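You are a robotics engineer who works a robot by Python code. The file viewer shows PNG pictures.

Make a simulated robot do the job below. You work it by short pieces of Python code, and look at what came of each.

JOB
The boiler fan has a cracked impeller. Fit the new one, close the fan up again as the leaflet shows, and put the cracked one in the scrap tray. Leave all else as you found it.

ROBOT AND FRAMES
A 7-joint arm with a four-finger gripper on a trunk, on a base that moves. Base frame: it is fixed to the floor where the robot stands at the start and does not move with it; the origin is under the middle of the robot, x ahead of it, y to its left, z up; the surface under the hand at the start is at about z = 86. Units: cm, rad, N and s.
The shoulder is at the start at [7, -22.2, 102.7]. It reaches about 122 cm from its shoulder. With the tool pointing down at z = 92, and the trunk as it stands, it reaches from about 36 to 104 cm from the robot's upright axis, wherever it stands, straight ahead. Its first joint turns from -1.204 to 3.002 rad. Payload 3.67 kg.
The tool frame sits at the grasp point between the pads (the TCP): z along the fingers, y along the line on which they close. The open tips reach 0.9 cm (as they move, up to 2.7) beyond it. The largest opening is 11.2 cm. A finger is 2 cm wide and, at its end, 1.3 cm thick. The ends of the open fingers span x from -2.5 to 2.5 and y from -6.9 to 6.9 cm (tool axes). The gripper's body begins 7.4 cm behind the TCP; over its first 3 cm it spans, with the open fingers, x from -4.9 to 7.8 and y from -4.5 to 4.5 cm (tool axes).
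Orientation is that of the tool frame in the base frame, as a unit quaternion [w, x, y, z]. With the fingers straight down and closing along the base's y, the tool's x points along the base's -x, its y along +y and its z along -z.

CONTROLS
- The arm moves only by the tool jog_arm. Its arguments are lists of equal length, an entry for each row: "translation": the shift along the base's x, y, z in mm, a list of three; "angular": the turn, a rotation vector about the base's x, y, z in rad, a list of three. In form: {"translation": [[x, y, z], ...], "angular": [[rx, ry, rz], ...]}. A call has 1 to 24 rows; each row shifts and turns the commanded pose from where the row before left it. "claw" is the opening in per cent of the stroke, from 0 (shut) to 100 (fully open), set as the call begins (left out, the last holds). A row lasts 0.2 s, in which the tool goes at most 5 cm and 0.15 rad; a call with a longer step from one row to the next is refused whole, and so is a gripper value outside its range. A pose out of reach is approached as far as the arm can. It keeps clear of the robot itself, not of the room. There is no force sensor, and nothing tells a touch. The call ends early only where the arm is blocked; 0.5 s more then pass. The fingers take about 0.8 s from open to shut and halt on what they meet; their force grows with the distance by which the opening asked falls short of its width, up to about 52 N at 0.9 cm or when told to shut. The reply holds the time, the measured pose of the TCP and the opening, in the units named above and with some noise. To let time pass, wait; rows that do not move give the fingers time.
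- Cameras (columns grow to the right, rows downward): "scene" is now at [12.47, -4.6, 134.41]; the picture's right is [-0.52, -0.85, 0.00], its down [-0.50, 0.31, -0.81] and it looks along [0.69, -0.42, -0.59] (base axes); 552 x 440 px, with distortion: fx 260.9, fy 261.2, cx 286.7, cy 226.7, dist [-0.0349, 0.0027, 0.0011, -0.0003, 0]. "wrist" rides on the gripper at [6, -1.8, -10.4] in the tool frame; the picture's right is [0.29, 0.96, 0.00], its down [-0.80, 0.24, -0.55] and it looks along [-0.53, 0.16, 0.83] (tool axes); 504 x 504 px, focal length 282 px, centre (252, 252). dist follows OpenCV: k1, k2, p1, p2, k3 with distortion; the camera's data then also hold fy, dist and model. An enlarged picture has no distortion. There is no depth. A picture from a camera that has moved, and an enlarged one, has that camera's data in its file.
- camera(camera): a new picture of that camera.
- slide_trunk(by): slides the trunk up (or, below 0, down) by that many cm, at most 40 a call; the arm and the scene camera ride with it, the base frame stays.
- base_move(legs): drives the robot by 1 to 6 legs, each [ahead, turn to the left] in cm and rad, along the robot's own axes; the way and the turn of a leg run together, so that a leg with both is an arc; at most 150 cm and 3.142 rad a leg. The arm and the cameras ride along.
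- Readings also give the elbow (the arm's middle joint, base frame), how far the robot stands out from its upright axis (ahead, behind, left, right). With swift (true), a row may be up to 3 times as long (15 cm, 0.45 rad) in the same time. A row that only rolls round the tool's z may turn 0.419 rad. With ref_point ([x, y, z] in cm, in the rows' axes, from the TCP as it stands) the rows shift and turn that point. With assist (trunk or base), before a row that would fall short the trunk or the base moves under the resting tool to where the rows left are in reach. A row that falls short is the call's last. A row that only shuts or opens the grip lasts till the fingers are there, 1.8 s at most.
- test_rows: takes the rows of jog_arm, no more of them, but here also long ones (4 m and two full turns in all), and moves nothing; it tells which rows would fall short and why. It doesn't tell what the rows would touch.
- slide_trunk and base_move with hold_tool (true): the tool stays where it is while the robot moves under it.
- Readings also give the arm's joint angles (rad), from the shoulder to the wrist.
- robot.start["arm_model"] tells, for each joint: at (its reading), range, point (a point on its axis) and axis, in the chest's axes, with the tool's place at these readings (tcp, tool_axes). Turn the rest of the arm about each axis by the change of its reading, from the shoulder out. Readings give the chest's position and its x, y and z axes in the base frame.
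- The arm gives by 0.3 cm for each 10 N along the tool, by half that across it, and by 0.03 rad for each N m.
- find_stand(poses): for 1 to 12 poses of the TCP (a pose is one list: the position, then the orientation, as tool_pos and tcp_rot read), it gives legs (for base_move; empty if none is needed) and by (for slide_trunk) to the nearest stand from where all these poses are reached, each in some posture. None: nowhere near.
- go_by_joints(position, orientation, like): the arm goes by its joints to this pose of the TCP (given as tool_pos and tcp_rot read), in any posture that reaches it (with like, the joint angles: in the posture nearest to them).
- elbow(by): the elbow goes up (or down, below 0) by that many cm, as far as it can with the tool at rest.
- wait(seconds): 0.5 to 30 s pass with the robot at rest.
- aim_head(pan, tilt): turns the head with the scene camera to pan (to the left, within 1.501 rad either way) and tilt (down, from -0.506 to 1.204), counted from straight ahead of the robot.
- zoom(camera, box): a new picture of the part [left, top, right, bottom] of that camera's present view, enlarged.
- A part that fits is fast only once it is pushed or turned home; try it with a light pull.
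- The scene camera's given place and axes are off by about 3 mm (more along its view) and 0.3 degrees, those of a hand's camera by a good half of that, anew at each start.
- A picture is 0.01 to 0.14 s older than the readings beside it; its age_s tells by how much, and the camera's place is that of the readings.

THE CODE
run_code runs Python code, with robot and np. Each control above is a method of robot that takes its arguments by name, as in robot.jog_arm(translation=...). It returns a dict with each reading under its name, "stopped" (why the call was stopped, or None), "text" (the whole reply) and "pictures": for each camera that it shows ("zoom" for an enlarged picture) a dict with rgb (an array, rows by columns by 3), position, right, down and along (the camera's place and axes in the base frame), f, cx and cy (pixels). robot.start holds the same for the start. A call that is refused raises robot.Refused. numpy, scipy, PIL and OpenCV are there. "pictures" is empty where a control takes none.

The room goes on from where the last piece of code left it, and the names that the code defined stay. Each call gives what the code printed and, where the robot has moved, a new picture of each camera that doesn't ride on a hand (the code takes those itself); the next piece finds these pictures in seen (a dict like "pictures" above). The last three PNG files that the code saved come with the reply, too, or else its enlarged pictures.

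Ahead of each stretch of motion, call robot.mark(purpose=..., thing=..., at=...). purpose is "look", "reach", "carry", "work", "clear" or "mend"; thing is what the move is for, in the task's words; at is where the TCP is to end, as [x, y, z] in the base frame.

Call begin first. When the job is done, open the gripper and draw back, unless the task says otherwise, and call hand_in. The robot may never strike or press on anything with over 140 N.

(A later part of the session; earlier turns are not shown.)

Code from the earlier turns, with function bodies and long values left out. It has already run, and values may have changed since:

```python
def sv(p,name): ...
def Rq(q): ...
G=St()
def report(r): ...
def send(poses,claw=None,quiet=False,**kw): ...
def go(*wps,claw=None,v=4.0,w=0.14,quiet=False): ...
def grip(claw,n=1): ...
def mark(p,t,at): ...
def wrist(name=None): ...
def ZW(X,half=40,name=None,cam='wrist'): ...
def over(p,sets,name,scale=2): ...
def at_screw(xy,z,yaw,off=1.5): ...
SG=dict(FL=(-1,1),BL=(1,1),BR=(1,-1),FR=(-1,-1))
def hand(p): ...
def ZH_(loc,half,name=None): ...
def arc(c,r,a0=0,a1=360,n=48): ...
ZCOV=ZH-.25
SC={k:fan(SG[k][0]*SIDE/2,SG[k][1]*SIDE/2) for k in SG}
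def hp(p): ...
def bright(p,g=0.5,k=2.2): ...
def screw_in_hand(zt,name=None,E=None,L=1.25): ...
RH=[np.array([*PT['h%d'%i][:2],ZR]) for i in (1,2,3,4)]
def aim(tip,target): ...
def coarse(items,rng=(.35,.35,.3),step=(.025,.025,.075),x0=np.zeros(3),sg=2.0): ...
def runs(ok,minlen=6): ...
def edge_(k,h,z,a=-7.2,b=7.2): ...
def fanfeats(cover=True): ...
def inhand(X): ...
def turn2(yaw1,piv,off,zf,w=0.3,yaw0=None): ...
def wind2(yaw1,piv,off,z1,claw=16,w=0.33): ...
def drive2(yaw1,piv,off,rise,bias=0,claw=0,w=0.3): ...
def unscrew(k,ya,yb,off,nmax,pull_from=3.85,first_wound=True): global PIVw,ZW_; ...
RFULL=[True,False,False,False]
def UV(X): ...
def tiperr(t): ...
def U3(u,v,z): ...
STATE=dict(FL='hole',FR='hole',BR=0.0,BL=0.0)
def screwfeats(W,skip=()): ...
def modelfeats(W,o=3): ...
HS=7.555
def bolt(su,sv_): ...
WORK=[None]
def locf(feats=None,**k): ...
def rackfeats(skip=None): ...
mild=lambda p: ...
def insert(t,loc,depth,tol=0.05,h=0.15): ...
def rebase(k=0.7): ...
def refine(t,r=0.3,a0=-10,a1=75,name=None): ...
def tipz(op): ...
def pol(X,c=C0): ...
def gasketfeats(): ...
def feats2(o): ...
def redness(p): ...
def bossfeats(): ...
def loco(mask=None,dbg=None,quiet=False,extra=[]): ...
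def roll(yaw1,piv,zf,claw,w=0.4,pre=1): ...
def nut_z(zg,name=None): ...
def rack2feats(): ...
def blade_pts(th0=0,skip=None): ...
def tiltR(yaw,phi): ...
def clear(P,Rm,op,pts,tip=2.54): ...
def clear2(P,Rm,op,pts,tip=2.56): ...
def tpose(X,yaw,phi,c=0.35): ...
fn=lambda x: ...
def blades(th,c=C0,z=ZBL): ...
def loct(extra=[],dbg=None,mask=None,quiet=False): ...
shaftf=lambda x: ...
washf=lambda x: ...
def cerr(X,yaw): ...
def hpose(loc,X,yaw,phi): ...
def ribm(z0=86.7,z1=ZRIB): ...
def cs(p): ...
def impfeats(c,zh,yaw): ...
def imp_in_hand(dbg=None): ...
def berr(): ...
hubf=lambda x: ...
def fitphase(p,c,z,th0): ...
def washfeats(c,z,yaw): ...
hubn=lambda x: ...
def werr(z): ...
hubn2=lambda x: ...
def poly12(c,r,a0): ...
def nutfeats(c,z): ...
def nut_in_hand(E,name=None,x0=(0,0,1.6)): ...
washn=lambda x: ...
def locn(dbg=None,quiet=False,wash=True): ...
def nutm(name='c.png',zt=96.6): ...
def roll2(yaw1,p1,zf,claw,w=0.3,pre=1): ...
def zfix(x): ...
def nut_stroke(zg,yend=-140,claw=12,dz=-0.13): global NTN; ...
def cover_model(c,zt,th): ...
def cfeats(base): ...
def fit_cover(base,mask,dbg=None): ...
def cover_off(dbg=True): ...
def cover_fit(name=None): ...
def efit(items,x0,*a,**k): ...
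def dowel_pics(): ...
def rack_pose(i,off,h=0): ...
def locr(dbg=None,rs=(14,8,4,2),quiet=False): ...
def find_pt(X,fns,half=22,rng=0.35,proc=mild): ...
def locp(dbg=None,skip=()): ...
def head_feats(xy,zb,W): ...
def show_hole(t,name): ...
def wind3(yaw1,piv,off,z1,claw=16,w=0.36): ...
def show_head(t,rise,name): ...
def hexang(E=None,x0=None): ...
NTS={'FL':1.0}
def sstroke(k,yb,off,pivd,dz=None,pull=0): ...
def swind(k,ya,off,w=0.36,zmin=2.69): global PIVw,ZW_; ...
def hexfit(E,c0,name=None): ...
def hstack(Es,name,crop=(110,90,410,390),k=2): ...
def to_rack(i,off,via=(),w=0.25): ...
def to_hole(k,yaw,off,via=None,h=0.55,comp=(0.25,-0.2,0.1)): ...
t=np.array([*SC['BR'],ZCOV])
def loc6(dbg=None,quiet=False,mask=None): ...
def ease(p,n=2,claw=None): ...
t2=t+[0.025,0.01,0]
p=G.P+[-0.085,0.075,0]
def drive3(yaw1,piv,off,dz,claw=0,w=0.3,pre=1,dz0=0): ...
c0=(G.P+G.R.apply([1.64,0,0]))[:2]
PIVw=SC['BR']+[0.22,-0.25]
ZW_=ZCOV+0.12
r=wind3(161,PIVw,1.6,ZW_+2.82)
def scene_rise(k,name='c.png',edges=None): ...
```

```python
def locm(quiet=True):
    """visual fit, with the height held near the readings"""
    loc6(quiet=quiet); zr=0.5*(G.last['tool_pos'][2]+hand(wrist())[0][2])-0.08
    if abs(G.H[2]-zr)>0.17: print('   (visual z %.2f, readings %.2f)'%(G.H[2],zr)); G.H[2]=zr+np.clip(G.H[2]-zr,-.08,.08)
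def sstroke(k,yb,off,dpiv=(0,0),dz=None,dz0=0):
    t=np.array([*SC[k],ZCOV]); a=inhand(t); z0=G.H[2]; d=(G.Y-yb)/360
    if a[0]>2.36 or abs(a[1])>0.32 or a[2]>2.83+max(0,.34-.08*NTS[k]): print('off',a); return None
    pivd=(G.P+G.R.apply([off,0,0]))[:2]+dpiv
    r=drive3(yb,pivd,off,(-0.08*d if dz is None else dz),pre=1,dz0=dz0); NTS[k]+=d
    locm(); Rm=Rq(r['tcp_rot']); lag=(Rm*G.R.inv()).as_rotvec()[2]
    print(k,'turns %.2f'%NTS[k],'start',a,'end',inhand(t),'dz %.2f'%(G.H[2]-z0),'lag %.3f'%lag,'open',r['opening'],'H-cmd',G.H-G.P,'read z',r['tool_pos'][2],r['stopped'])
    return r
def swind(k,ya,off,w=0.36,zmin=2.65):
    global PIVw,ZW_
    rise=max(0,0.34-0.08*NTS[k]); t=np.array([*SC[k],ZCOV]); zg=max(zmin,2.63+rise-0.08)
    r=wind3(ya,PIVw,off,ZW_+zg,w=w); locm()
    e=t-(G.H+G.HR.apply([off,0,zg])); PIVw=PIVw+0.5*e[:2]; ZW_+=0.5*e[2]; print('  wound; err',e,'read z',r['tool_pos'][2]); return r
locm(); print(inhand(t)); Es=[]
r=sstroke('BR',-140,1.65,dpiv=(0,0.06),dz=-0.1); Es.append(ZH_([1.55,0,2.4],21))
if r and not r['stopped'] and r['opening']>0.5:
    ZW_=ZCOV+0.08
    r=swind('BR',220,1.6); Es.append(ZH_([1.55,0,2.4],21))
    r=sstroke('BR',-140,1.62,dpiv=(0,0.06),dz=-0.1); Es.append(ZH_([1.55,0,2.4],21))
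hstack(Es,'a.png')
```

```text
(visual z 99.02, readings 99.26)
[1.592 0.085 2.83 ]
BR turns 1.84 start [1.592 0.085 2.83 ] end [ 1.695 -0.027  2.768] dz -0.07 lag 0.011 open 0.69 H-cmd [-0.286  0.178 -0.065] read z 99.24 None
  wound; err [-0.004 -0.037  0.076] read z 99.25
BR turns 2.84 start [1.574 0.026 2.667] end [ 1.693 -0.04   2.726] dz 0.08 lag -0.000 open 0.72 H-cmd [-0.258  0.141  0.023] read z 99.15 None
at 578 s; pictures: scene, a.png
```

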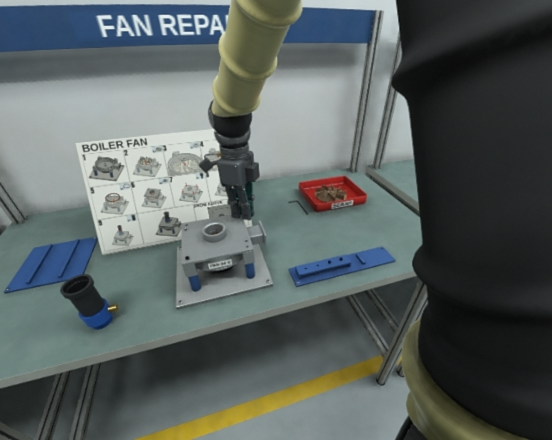

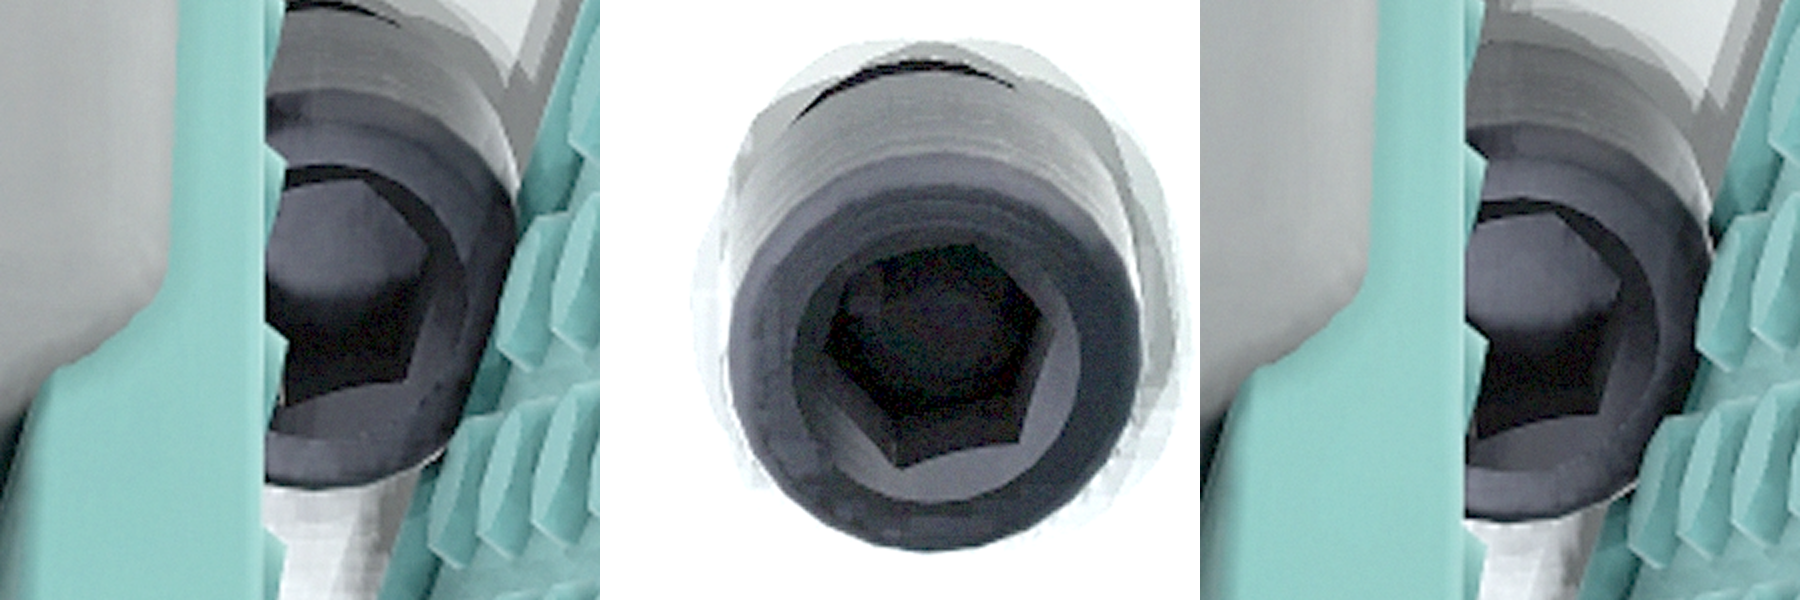

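```python
Es=[]; ZW_=ZCOV+0.03
r=swind('BR',220,1.6,zmin=2.63); Es.append(ZH_([1.55,0,2.4],21))
r=sstroke('BR',-140,1.62,dpiv=(0,0.06),dz=-0.09); Es.append(ZH_([1.55,0,2.4],21))
hstack(Es,'a.png')
```

```text
wound; err [-0.051  0.083 -0.046] read z 99.36
BR turns 3.84 start [ 1.615 -0.096  2.709] end [ 1.6   -0.024  2.651] dz -0.06 lag 0.011 open 0.73 H-cmd [-0.185  0.202  0.061] read z 99.04 None
at 588 s; pictures: scene, a.png
```

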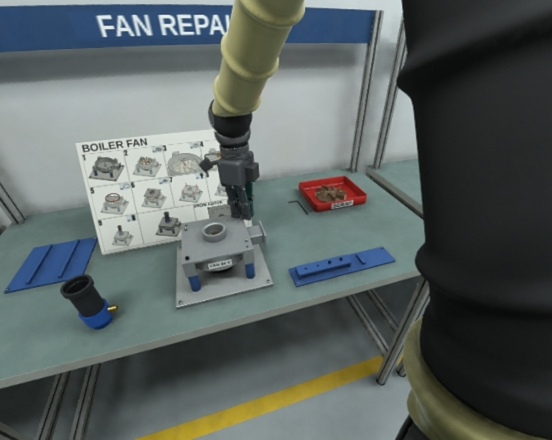

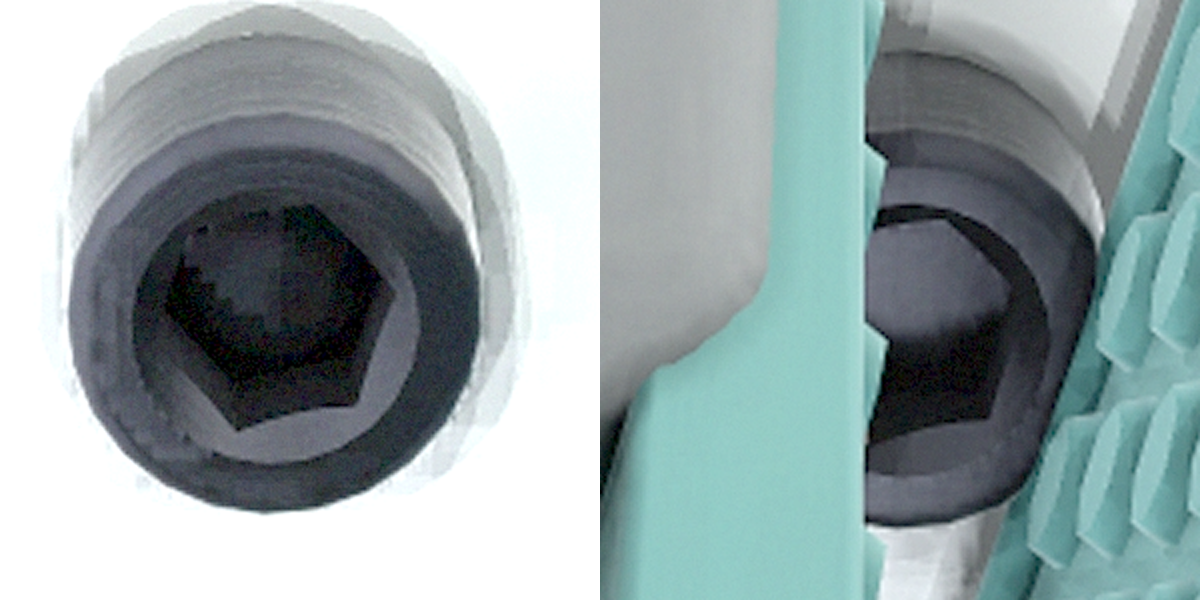

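```python
ZW_=ZCOV-0.02
r=swind('BR',70,1.6,zmin=2.63); E2=ZH_([1.55,0,2.4],21); loc6('b.png'); print(inhand(t),hand(wrist())[0])
S=ZW(t,14,'c.png',cam='scene')
```

```text
wound; err [-0.053 -0.111 -0.127] read z 99.14
loc6 [-0.128  0.149  0.041 -0.003  0.018  0.018] 0.3 148 hand [ 67.692 -21.493  99.09 ] -cmd [-0.152  0.345  0.145]
[1.722 0.014 2.757] [ 67.82  -21.643  99.049]
at 592 s; pictures: scene, b.png, c.png
```

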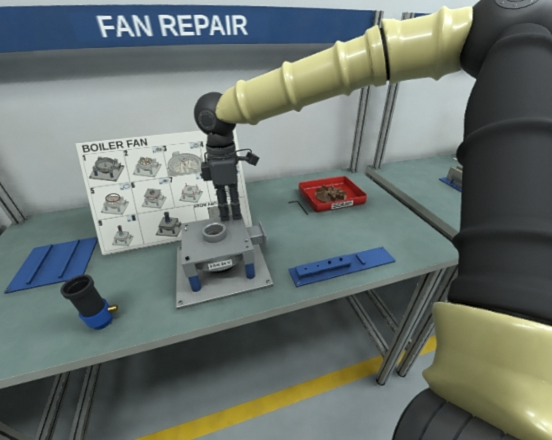

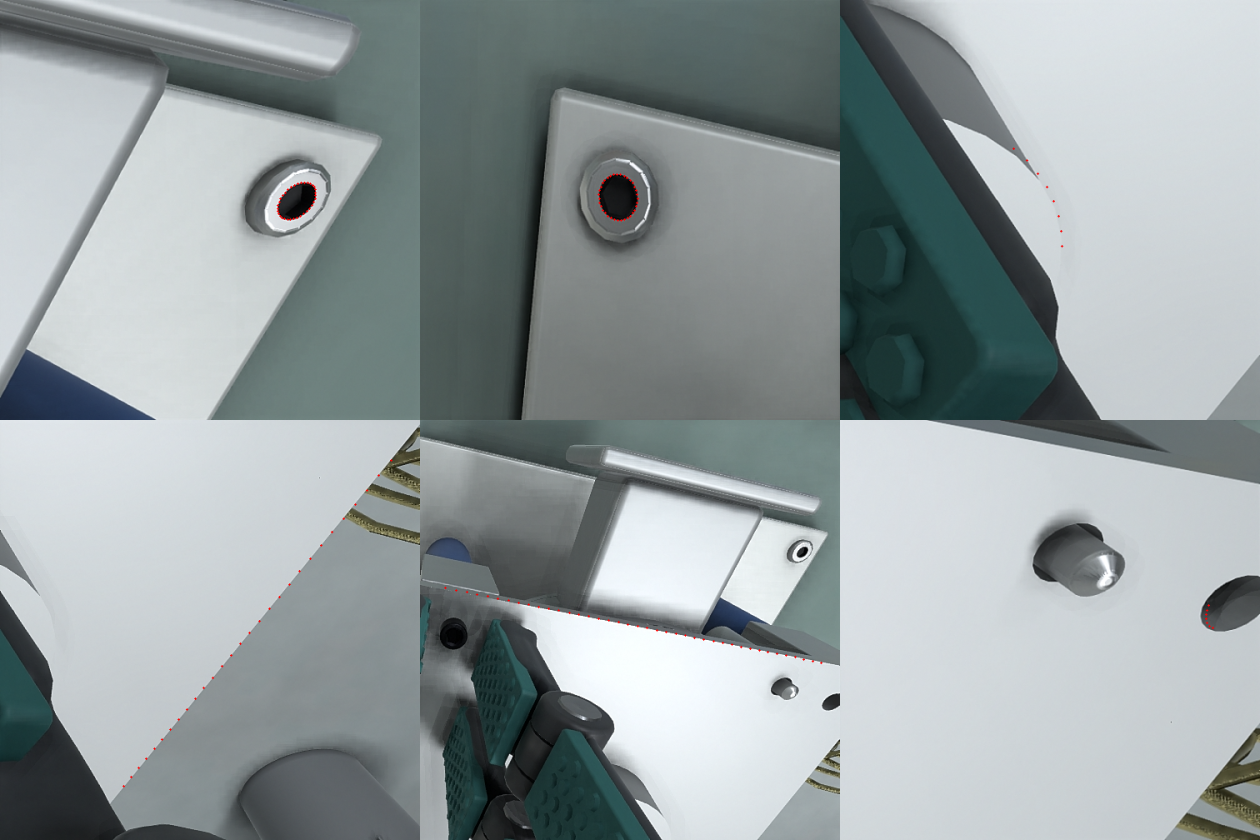

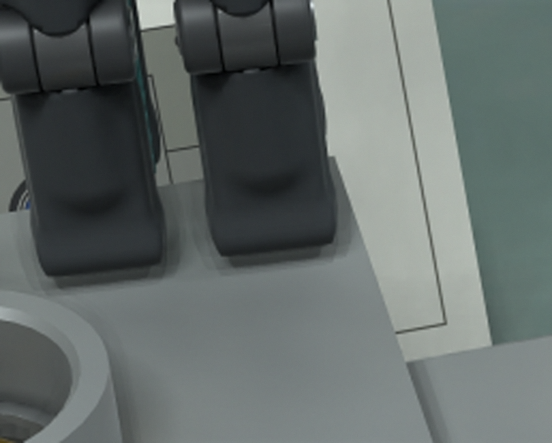

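```python
r=ease(G.P+[0,0,-0.16],1,16); locm(); print(inhand(t))
r=sstroke('BR',-95,1.7,dpiv=(0,0.04),dz=-0.03); E3=ZH_([1.55,0,2.4],21)
hstack([E2,E3],'a.png')
```

```text
[1.766 0.008 2.702]
BR turns 4.29 start [1.766 0.008 2.702] end [1.772 0.088 2.456] dz -0.19 lag 0.009 open 0.8 H-cmd [-0.247  0.301  0.095] read z 99.05 None
at 596 s; pictures: scene, a.png
```

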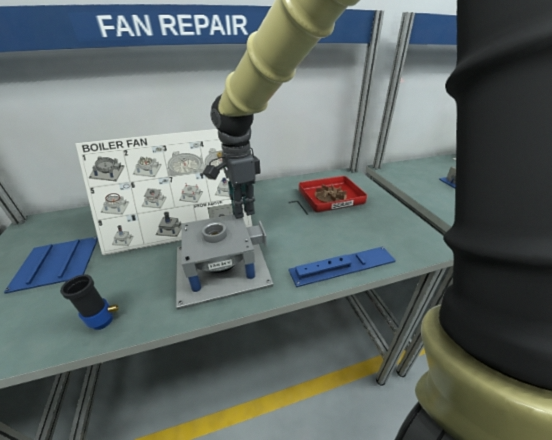

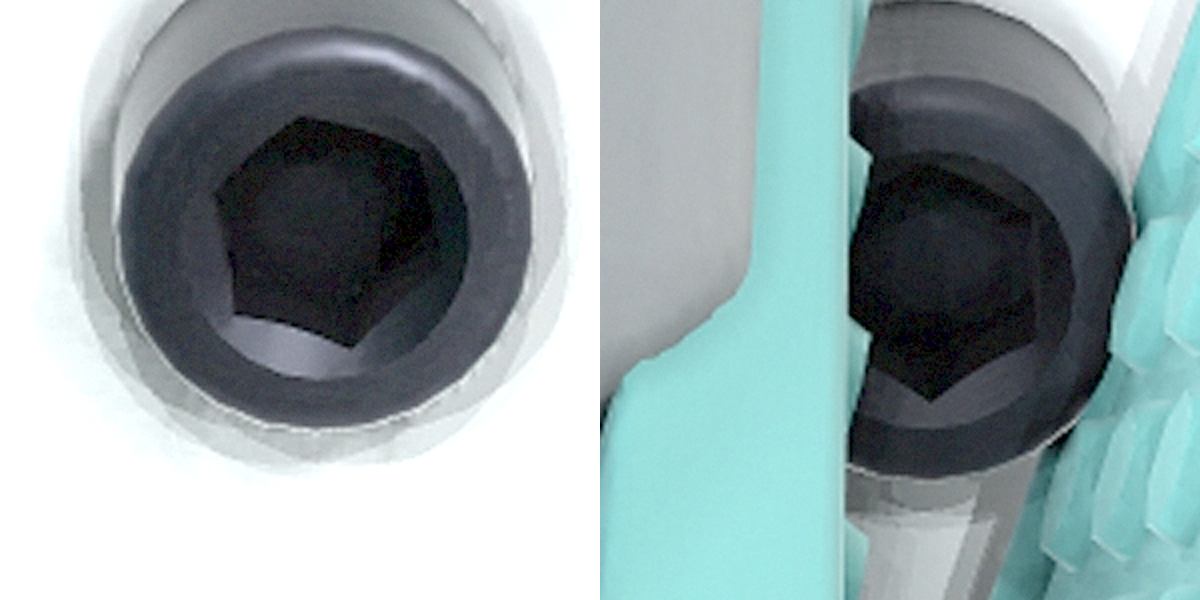

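```python
E2=E3
r=sstroke('BR',-115,1.72,dz=0.15); E3=ZH_([1.55,0,2.4],21)
hstack([E2,E3],'a.png')
```

```text
BR turns 4.35 start [1.772 0.088 2.456] end [ 1.746 -0.007  2.599] dz 0.10 lag 0.013 open 0.84 H-cmd [-0.151  0.25   0.042] read z 99.03 None
at 597 s; pictures: scene, a.png
```

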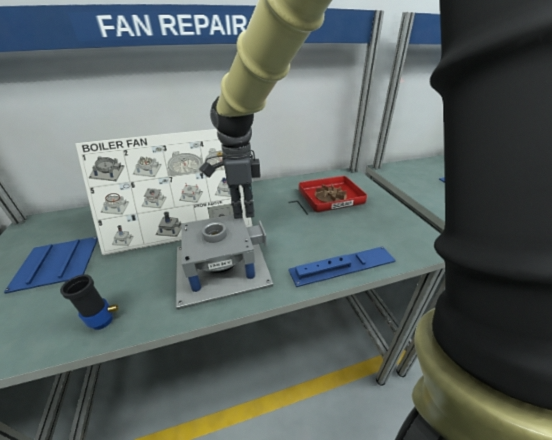

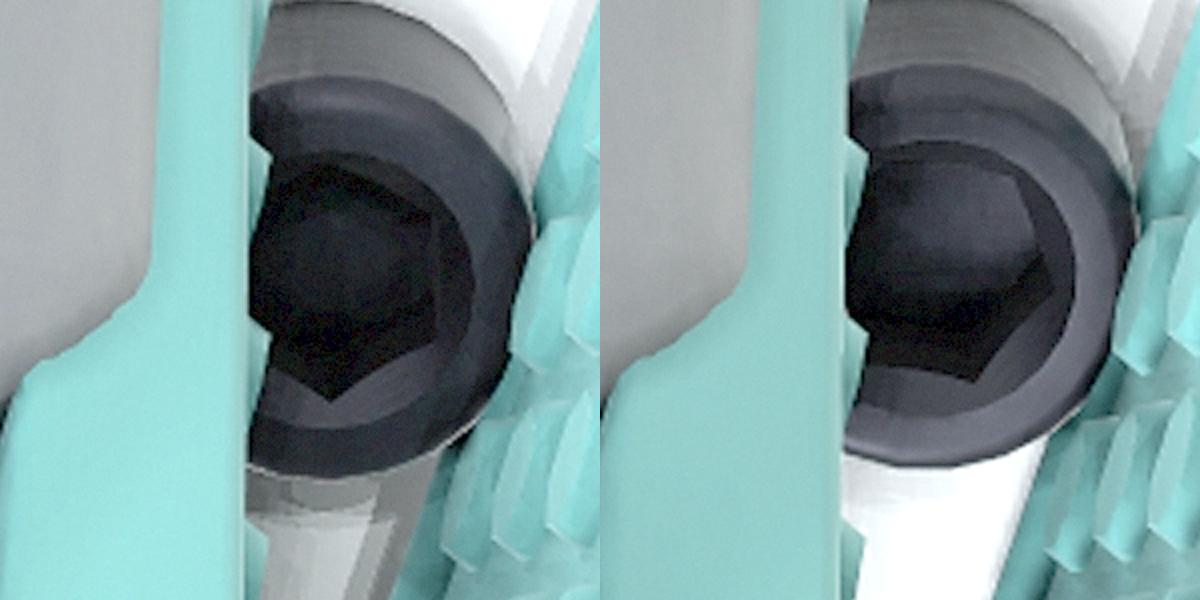

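```python
STATE['BR']=0.0; WORK[0]=None
r=to_rack(2,2.03,via=[(55,-32,101.6)])
Sc=scene_rise('BR')
```

```text
t 603.3 P [ 45.22 -37.94  92.5 ] dP [-0.113  0.251  0.225] dR [-0.01   0.001  0.015] yaw 167.5 open 1.81 j [2.627, 1.454, 0.778, 2.407, -1.312, -1.676, -2.004] 
locp [0.089 0.193 0.081] res [[-0.0, -0.0], [-0.01, 0.0], [-0.01, 0.03], [0.03, -0.03], [0.01, -0.0]] hand [ 45.123 -37.799  92.472] -cmd [-0.21   0.392  0.197] read [45.22, -37.94, 92.5]
[2.06  0.053 4.014]
at 603 s; pictures: scene, a.png, c.png
```

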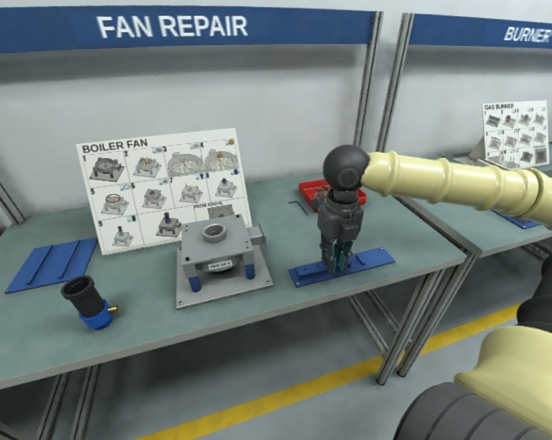

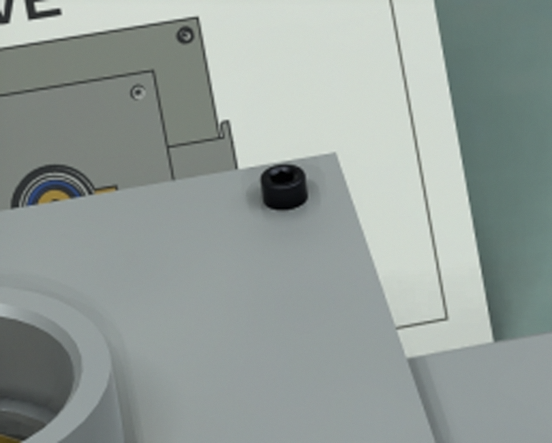

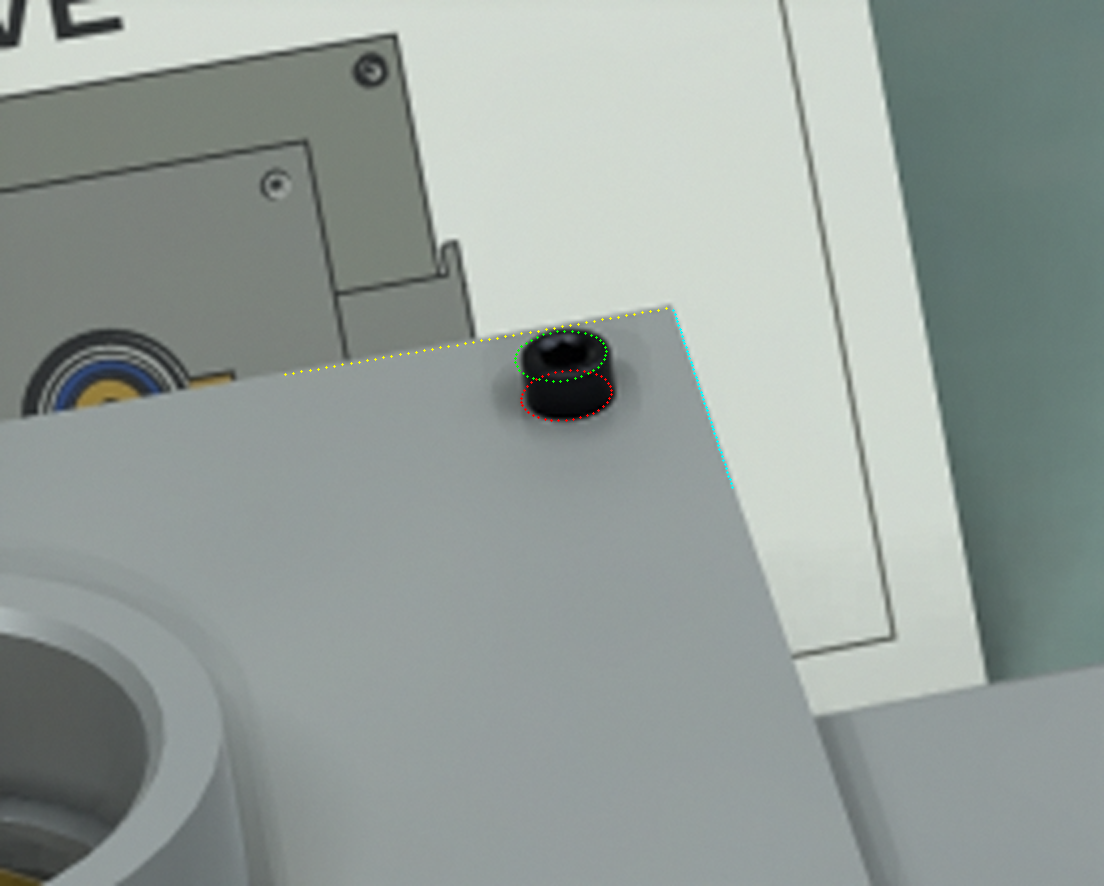

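```python
rebase(0.7)
pg,Rg=rack_pose(2,2.03,-0.01)
r=go((pg+[0,0,.5],Rg),(pg,Rg),v=0.6)
locp(); a=inhand(RH[2]); print(a)
sv(bright(ZH_([1.8,0,2.5],30)),'b.png')
```

```text
t 604.4 P [ 45.2  -38.12  91.16] dP [ 0.067 -0.259  0.095] dR [-0.    -0.002  0.007] yaw 167.0 open 1.81 j [2.615, 1.47, 0.763, 2.412, -1.34, -1.658, -2.002] 
locp [0.059 0.077 0.097] res [[-0.01, -0.0], [-0.01, 0.0], [0.0, 0.03], [0.04, -0.03], [0.01, -0.0]] hand [ 45.236 -37.955  91.151] -cmd [ 0.103 -0.094  0.086] read [45.2, -38.12, 91.16]
[ 1.902 -0.053  2.702]
at 604 s; pictures: scene, b.png
```

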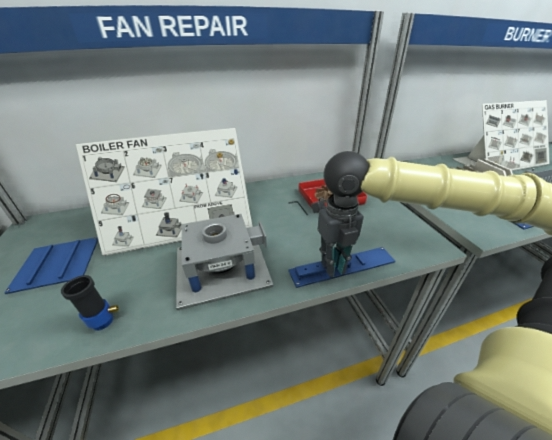

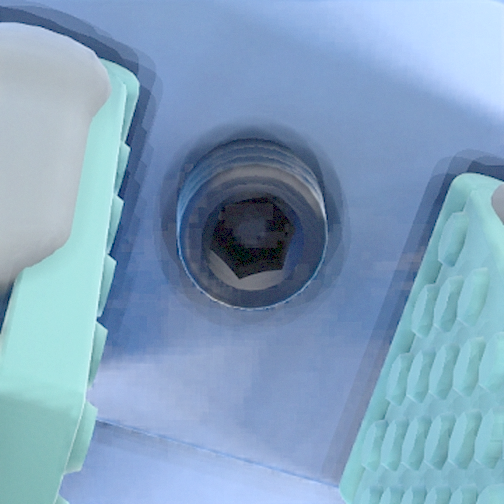

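```python
r=ease(aim([2.03,0,2.61],RH[2]),1,16)
r=grip(0,1)
locp(); a=inhand(RH[2]); print(a); ZHB=a[2]+0.01
x=screw_in_hand(ZHB-0.5,'a.png',L=1.3)
```

```text
t 606.0 P [ 45.22 -38.02  91.03] dP [ 0.2   -0.24   0.057] dR [ 0.002 -0.002  0.004] yaw 166.9 open 0.75 j [2.613, 1.47, 0.763, 2.416, -1.34, -1.655, -1.998] 
locp [-0.026  0.135  0.155] res [[-0.01, 0.0], [-0.0, 0.01], [0.01, 0.01], [0.05, -0.03], [-0.0, -0.01]] hand [ 45.144 -37.861  91.059] -cmd [ 0.124 -0.081  0.086] read [45.22, -38.02, 91.03]
[2.018 0.023 2.605]
screw in hand [ 2.034  0.001 -0.025] 0.8918606729933183 54 tip 2.0014617091395825
at 606 s; pictures: scene, a.png
```

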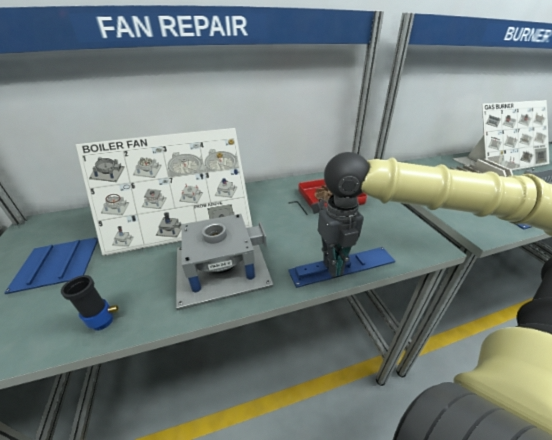

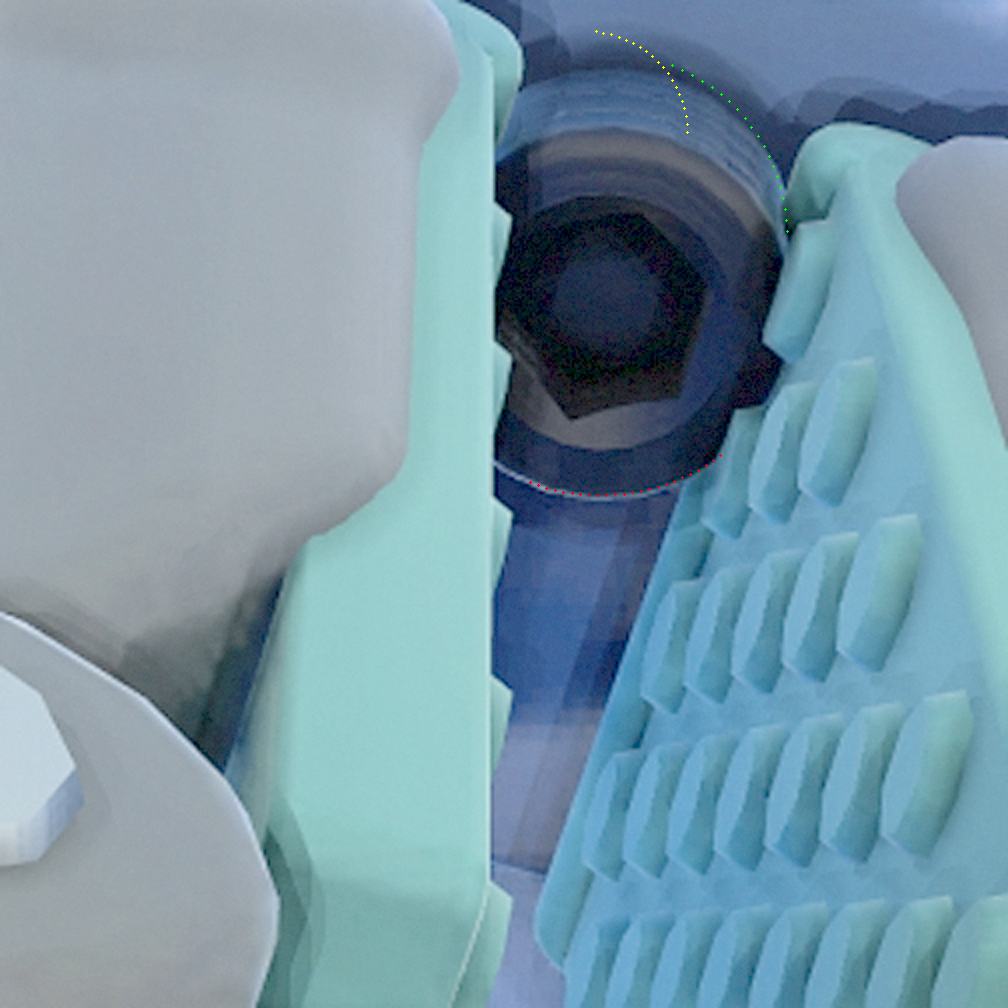

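```python
r=to_hole('FR',221,2.03,via=[((49.5,-27,101.6),205)],comp=(-0.05,0.1,0))
RFULL[2]=False; WORK[0]='FR'; t=np.array([*SC['FR'],ZCOV])
loc6()
x=screw_in_hand(ZHB-0.5,'b.png',L=1.3)
TIP=np.array([x[0]+x[2]*1.3,x[1],ZHB+0.8]); print(tiperr(t)); show_hole(t,'c.png')
```

```text
t 608.5 P [ 53.28 -21.56 100.26] dP [ 0.165 -0.173 -0.041] dR [0.002 0.001 0.006] yaw -138.6 open 0.75 j [2.463, 0.956, 0.998, 2.241, -1.073, -1.443, -2.758] 
loc6 [-0.006  0.209  0.011 -0.04  -0.    -0.042] 0.21 65 hand [ 53.276 -21.494 100.168] -cmd [ 0.162 -0.107 -0.133]
screw in hand [ 2.029 -0.006 -0.01 ] 0.6859241047897886 50 tip 2.016810598992395
[ 0.09  -0.012  0.413]
at 608 s; pictures: scene, b.png, c.png
```

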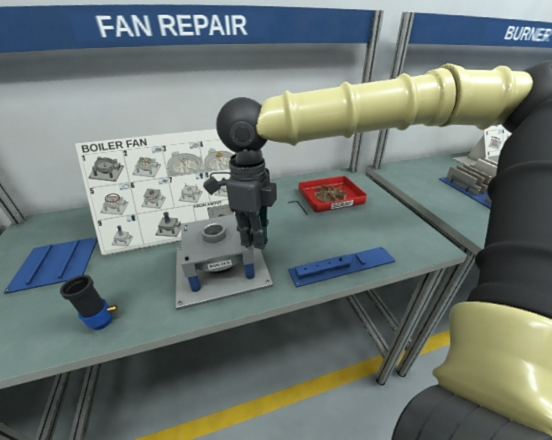

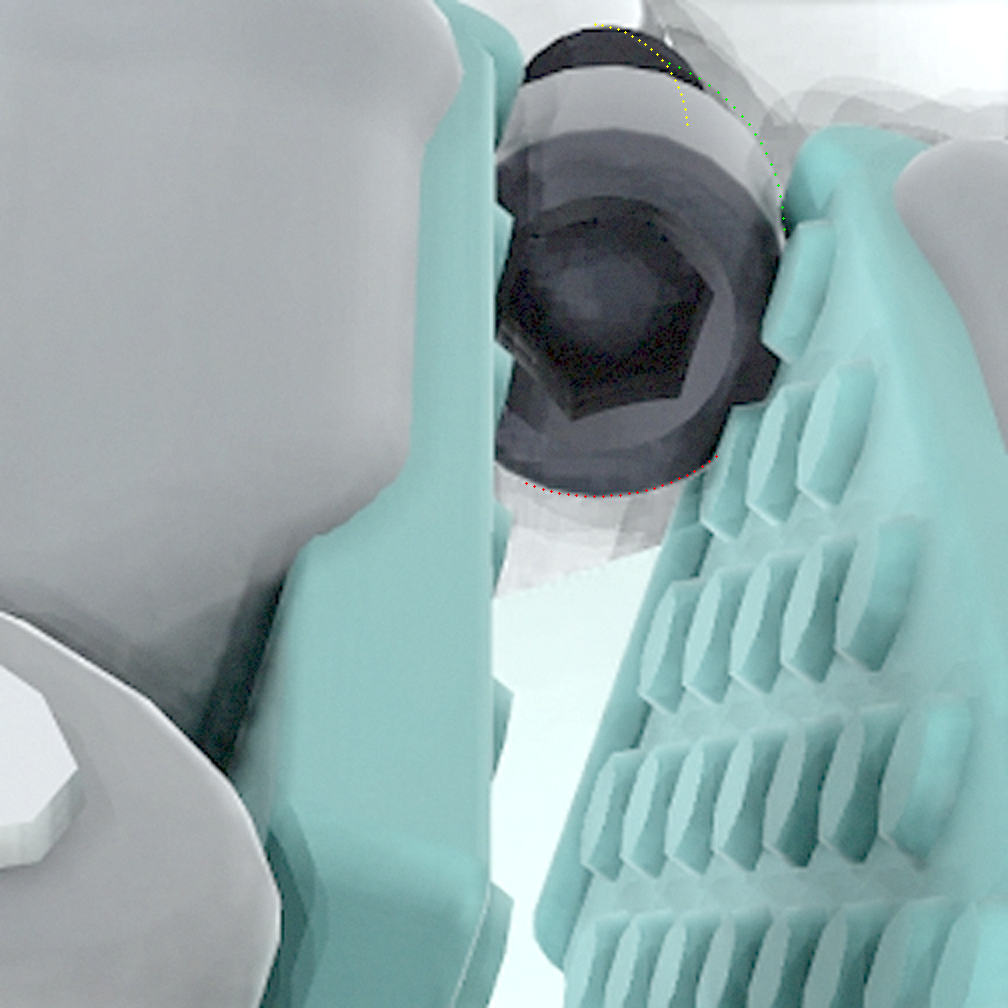

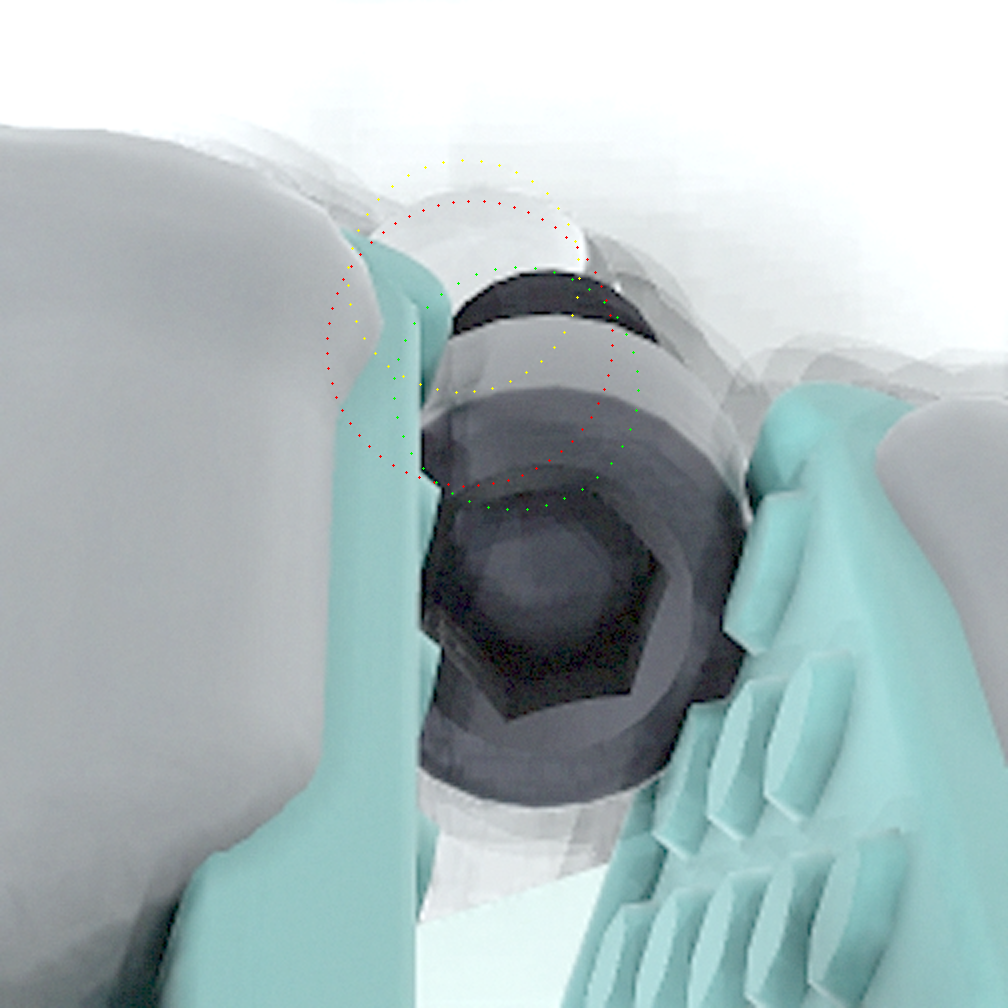

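```python
TIP=np.array([2.035,0.055,ZHB+0.8]); t2=t+G.HR.apply([0.028,0.015,0])
r=ease(aim(TIP,t2+[0,0,0.12])); loc6(); print(tiperr(t2)); show_hole(t2,'c.png')
```

```text
loc6 [ 0.177  0.159  0.029 -0.046 -0.002 -0.03 ] 0.2 61 hand [ 53.128 -21.376  99.975] -cmd [ 0.127 -0.042 -0.033]
[-0.031  0.062  0.221]
at 609 s; pictures: scene, c.png
```

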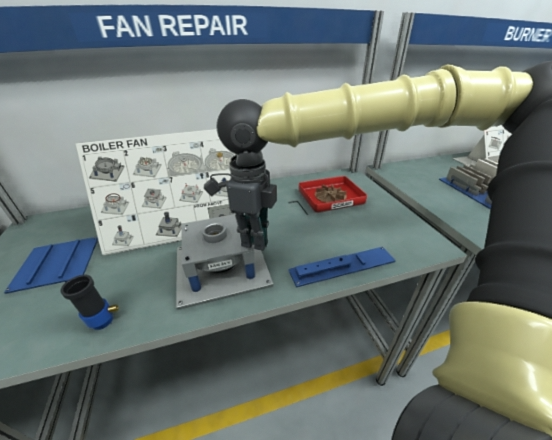

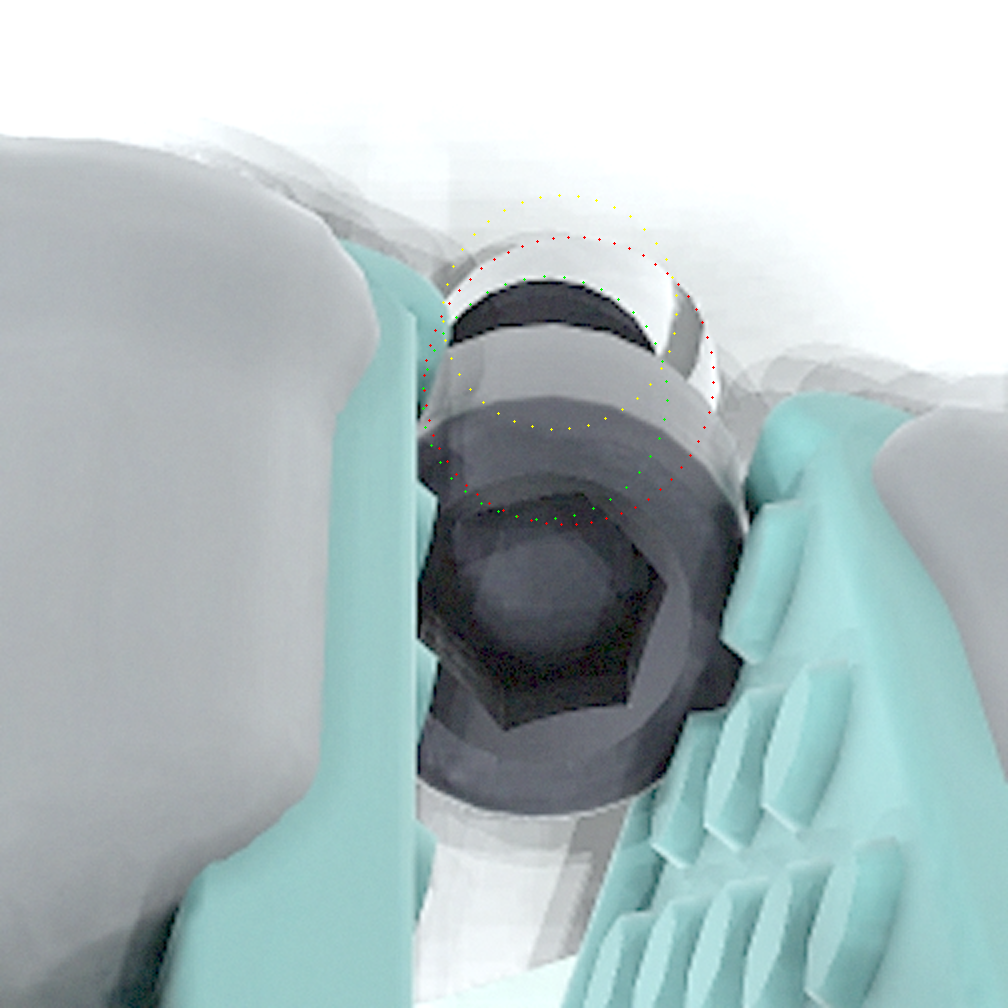

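```python
p1=aim(TIP,t2+[0,0,0.05]);p2=aim(TIP,t2+[0,0,-0.45])
r=send([(p1,G.R),((p1+p2)/2,G.R),(p2,G.R)]); loc6(); print(tiperr(t2)); show_hole(t2,'b.png')
wrist('w.png');
```

```text
t 610.2 P [ 53.18 -21.56  99.39] dP [ 0.148 -0.164  0.053] dR [-0.    -0.     0.006] yaw -138.7 open 0.75 j [2.456, 0.958, 0.99, 2.25, -1.087, -1.431, -2.751] 
loc6 [ 0.222  0.208 -0.115 -0.056  0.    -0.053] 0.22 57 hand [ 53.198 -21.456  99.276] -cmd [ 0.166 -0.061 -0.061]
[ 0.035 -0.024 -0.482]
at 610 s; pictures: scene, b.png, w.png
```

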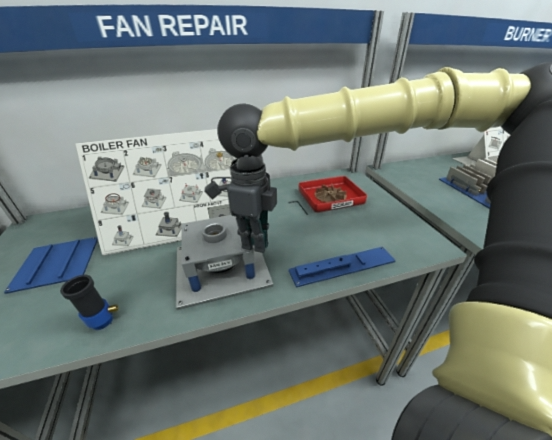

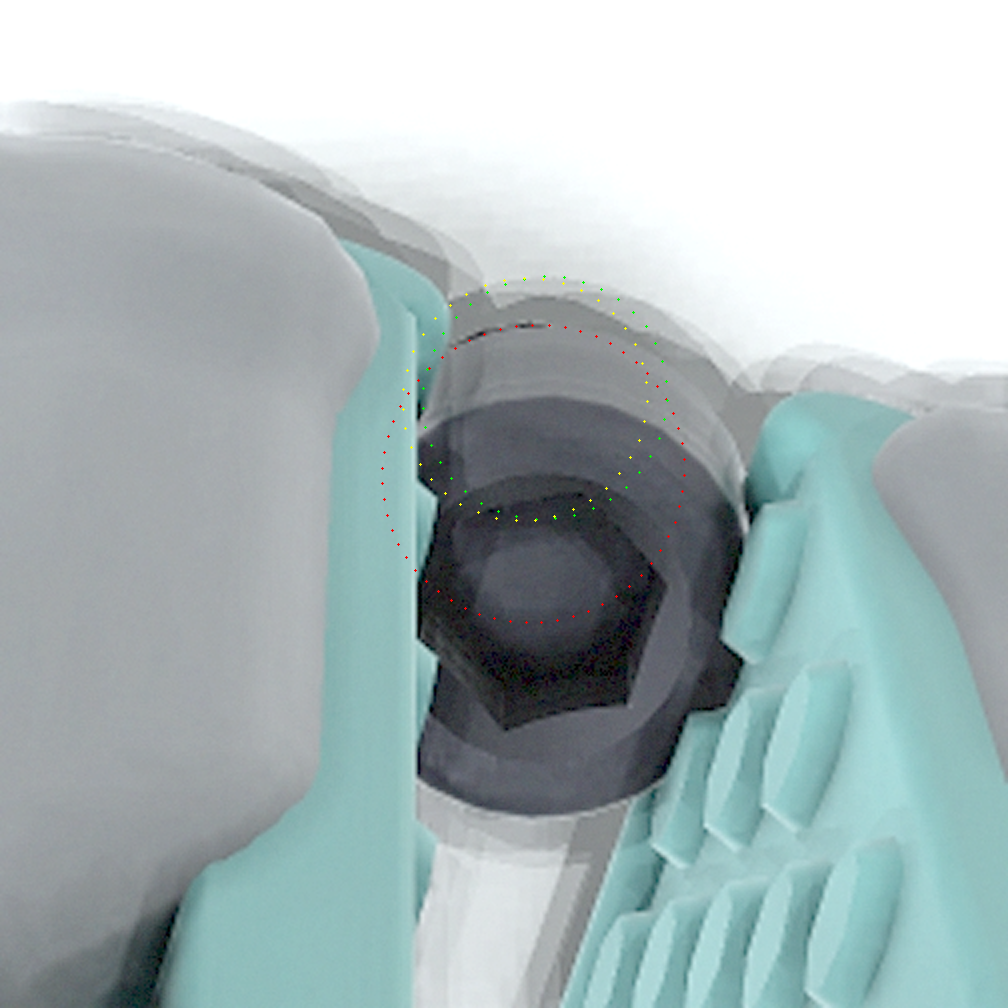

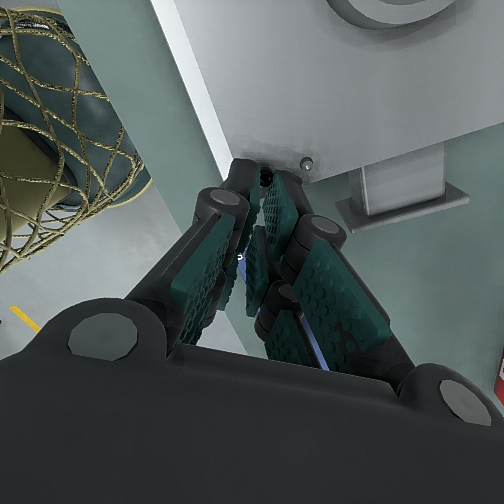

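```python
RS=0.285
def gam(p):
    q=dict(p); im=p['rgb'].astype(float); q['rgb']=(255*np.clip(im/max(60,np.percentile(im,20)*3),0,1)**0.6).astype(np.uint8); return q
def headfit(c0,name=None,E=None,closed=False,rng=0.3):
    if E is None: E=ZH_(c0,21)
    h=gam(hp(E))
    a0,a1=(-25,200) if closed else (0,360)
    fn=lambda x:[(arc(np.array(x[:3]),RS,a0,a1,60),0),(arc(np.array(x[:3])+[0,0,.04],0.402,140 if closed else 105,215 if closed else 255,30),0)]
    t=coarse([(h,lambda t:fn([t[0],t[1],c0[2]]))],(rng,rng),(.01,.01),x0=np.array(c0[:2],float),sg=1.2)
    x,e,n=efit([(h,fn)],[t[0],t[1],c0[2]],rs=(5,3,2),dbg=[name],minG=1.0); return x,e,n
for i in range(3): print(headfit([2.03,0,2.12],'a.png',closed=True))
```

```text
(array([1.957, 0.03 , 2.276]), 0.382612570621115, 80)
(array([1.959, 0.029, 2.268]), 0.277406175822123, 77)
(array([1.959, 0.029, 2.27 ]), 0.3614933860852619, 80)
at 610 s; pictures: a.png
```

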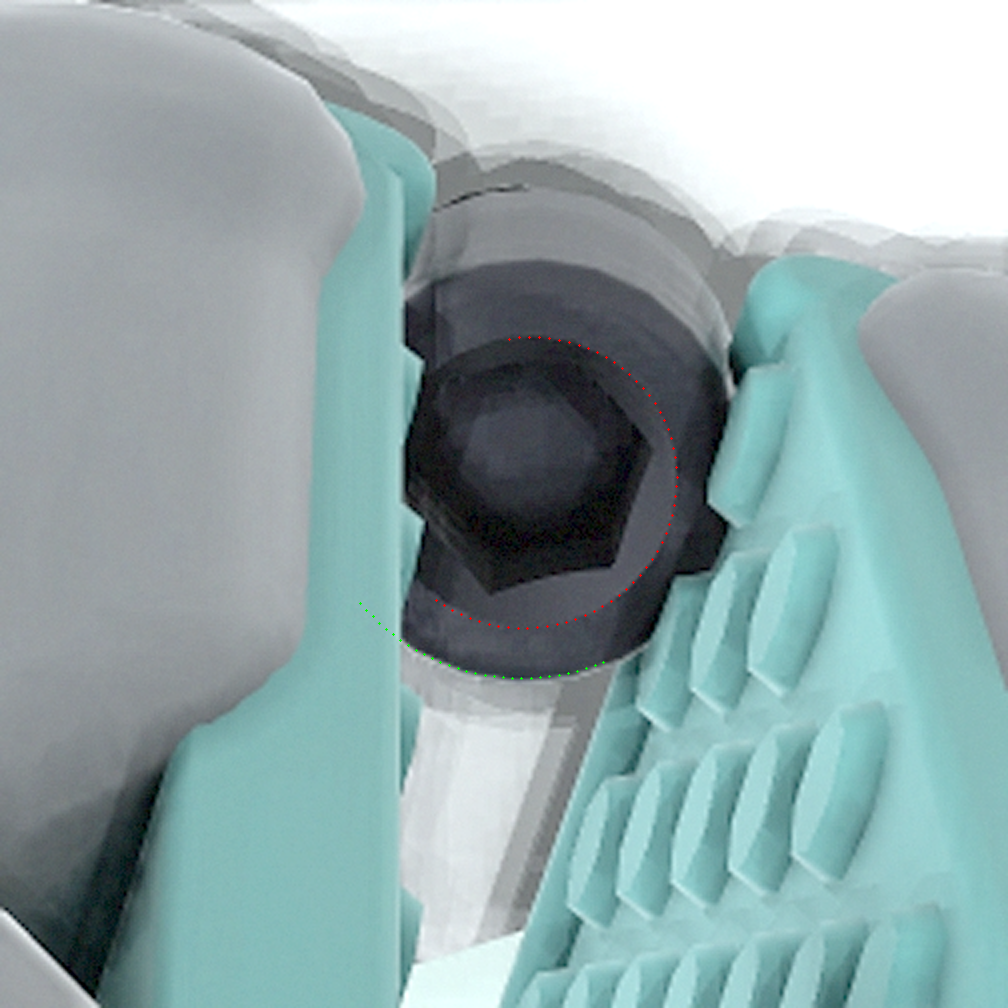

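```python
RS=0.282
mark('work','cover screw',[*SC['FR'],99.0]); NTS['FR']=0
c0=(G.P+G.R.apply([2.03,0,0]))[:2]; print(c0-SC['FR'])
r=drive3(98,c0+[0.03,0],2.03,-0.03,pre=0,dz0=-0.1); report(r); NTS['FR']+=123/360
print(headfit([2.03,0,2.12],'a.png',closed=True)); locm(); print(inhand(t))
PIVw=c0.copy(); z1=G.P[2]+0.03
r=wind3(221,PIVw,2.05,z1); report(r); locm(); print(inhand(t))
print(headfit([2.03,0,2.12],'b.png'))
```

```text
[-0.132  0.092]
t 612.5 P [ 54.38 -18.24  99.28] dP [ 0.068 -0.186  0.073] dR [ 0.003 -0.003  0.002] yaw 98.1 open 0.75 j [2.679, 0.724, 0.691, 2.222, -0.929, -1.18, -0.71] 
(array([1.98 , 0.033, 2.301]), 0.24908830579964011, 81)
[2.011 0.016 2.85 ]
t 614.8 P [ 53.08 -21.5   99.28] dP [ 0.063 -0.091  0.043] dR [0.002 0.001 0.006] yaw -138.7 open 1.85 j [2.445, 0.96, 1.0, 2.25, -1.091, -1.435, -2.749] 
[ 1.971 -0.015  2.86 ]
(array([1.917, 0.012, 2.302]), 0.2622301695753282, 88)
at 615 s; pictures: scene, a.png, b.png
```

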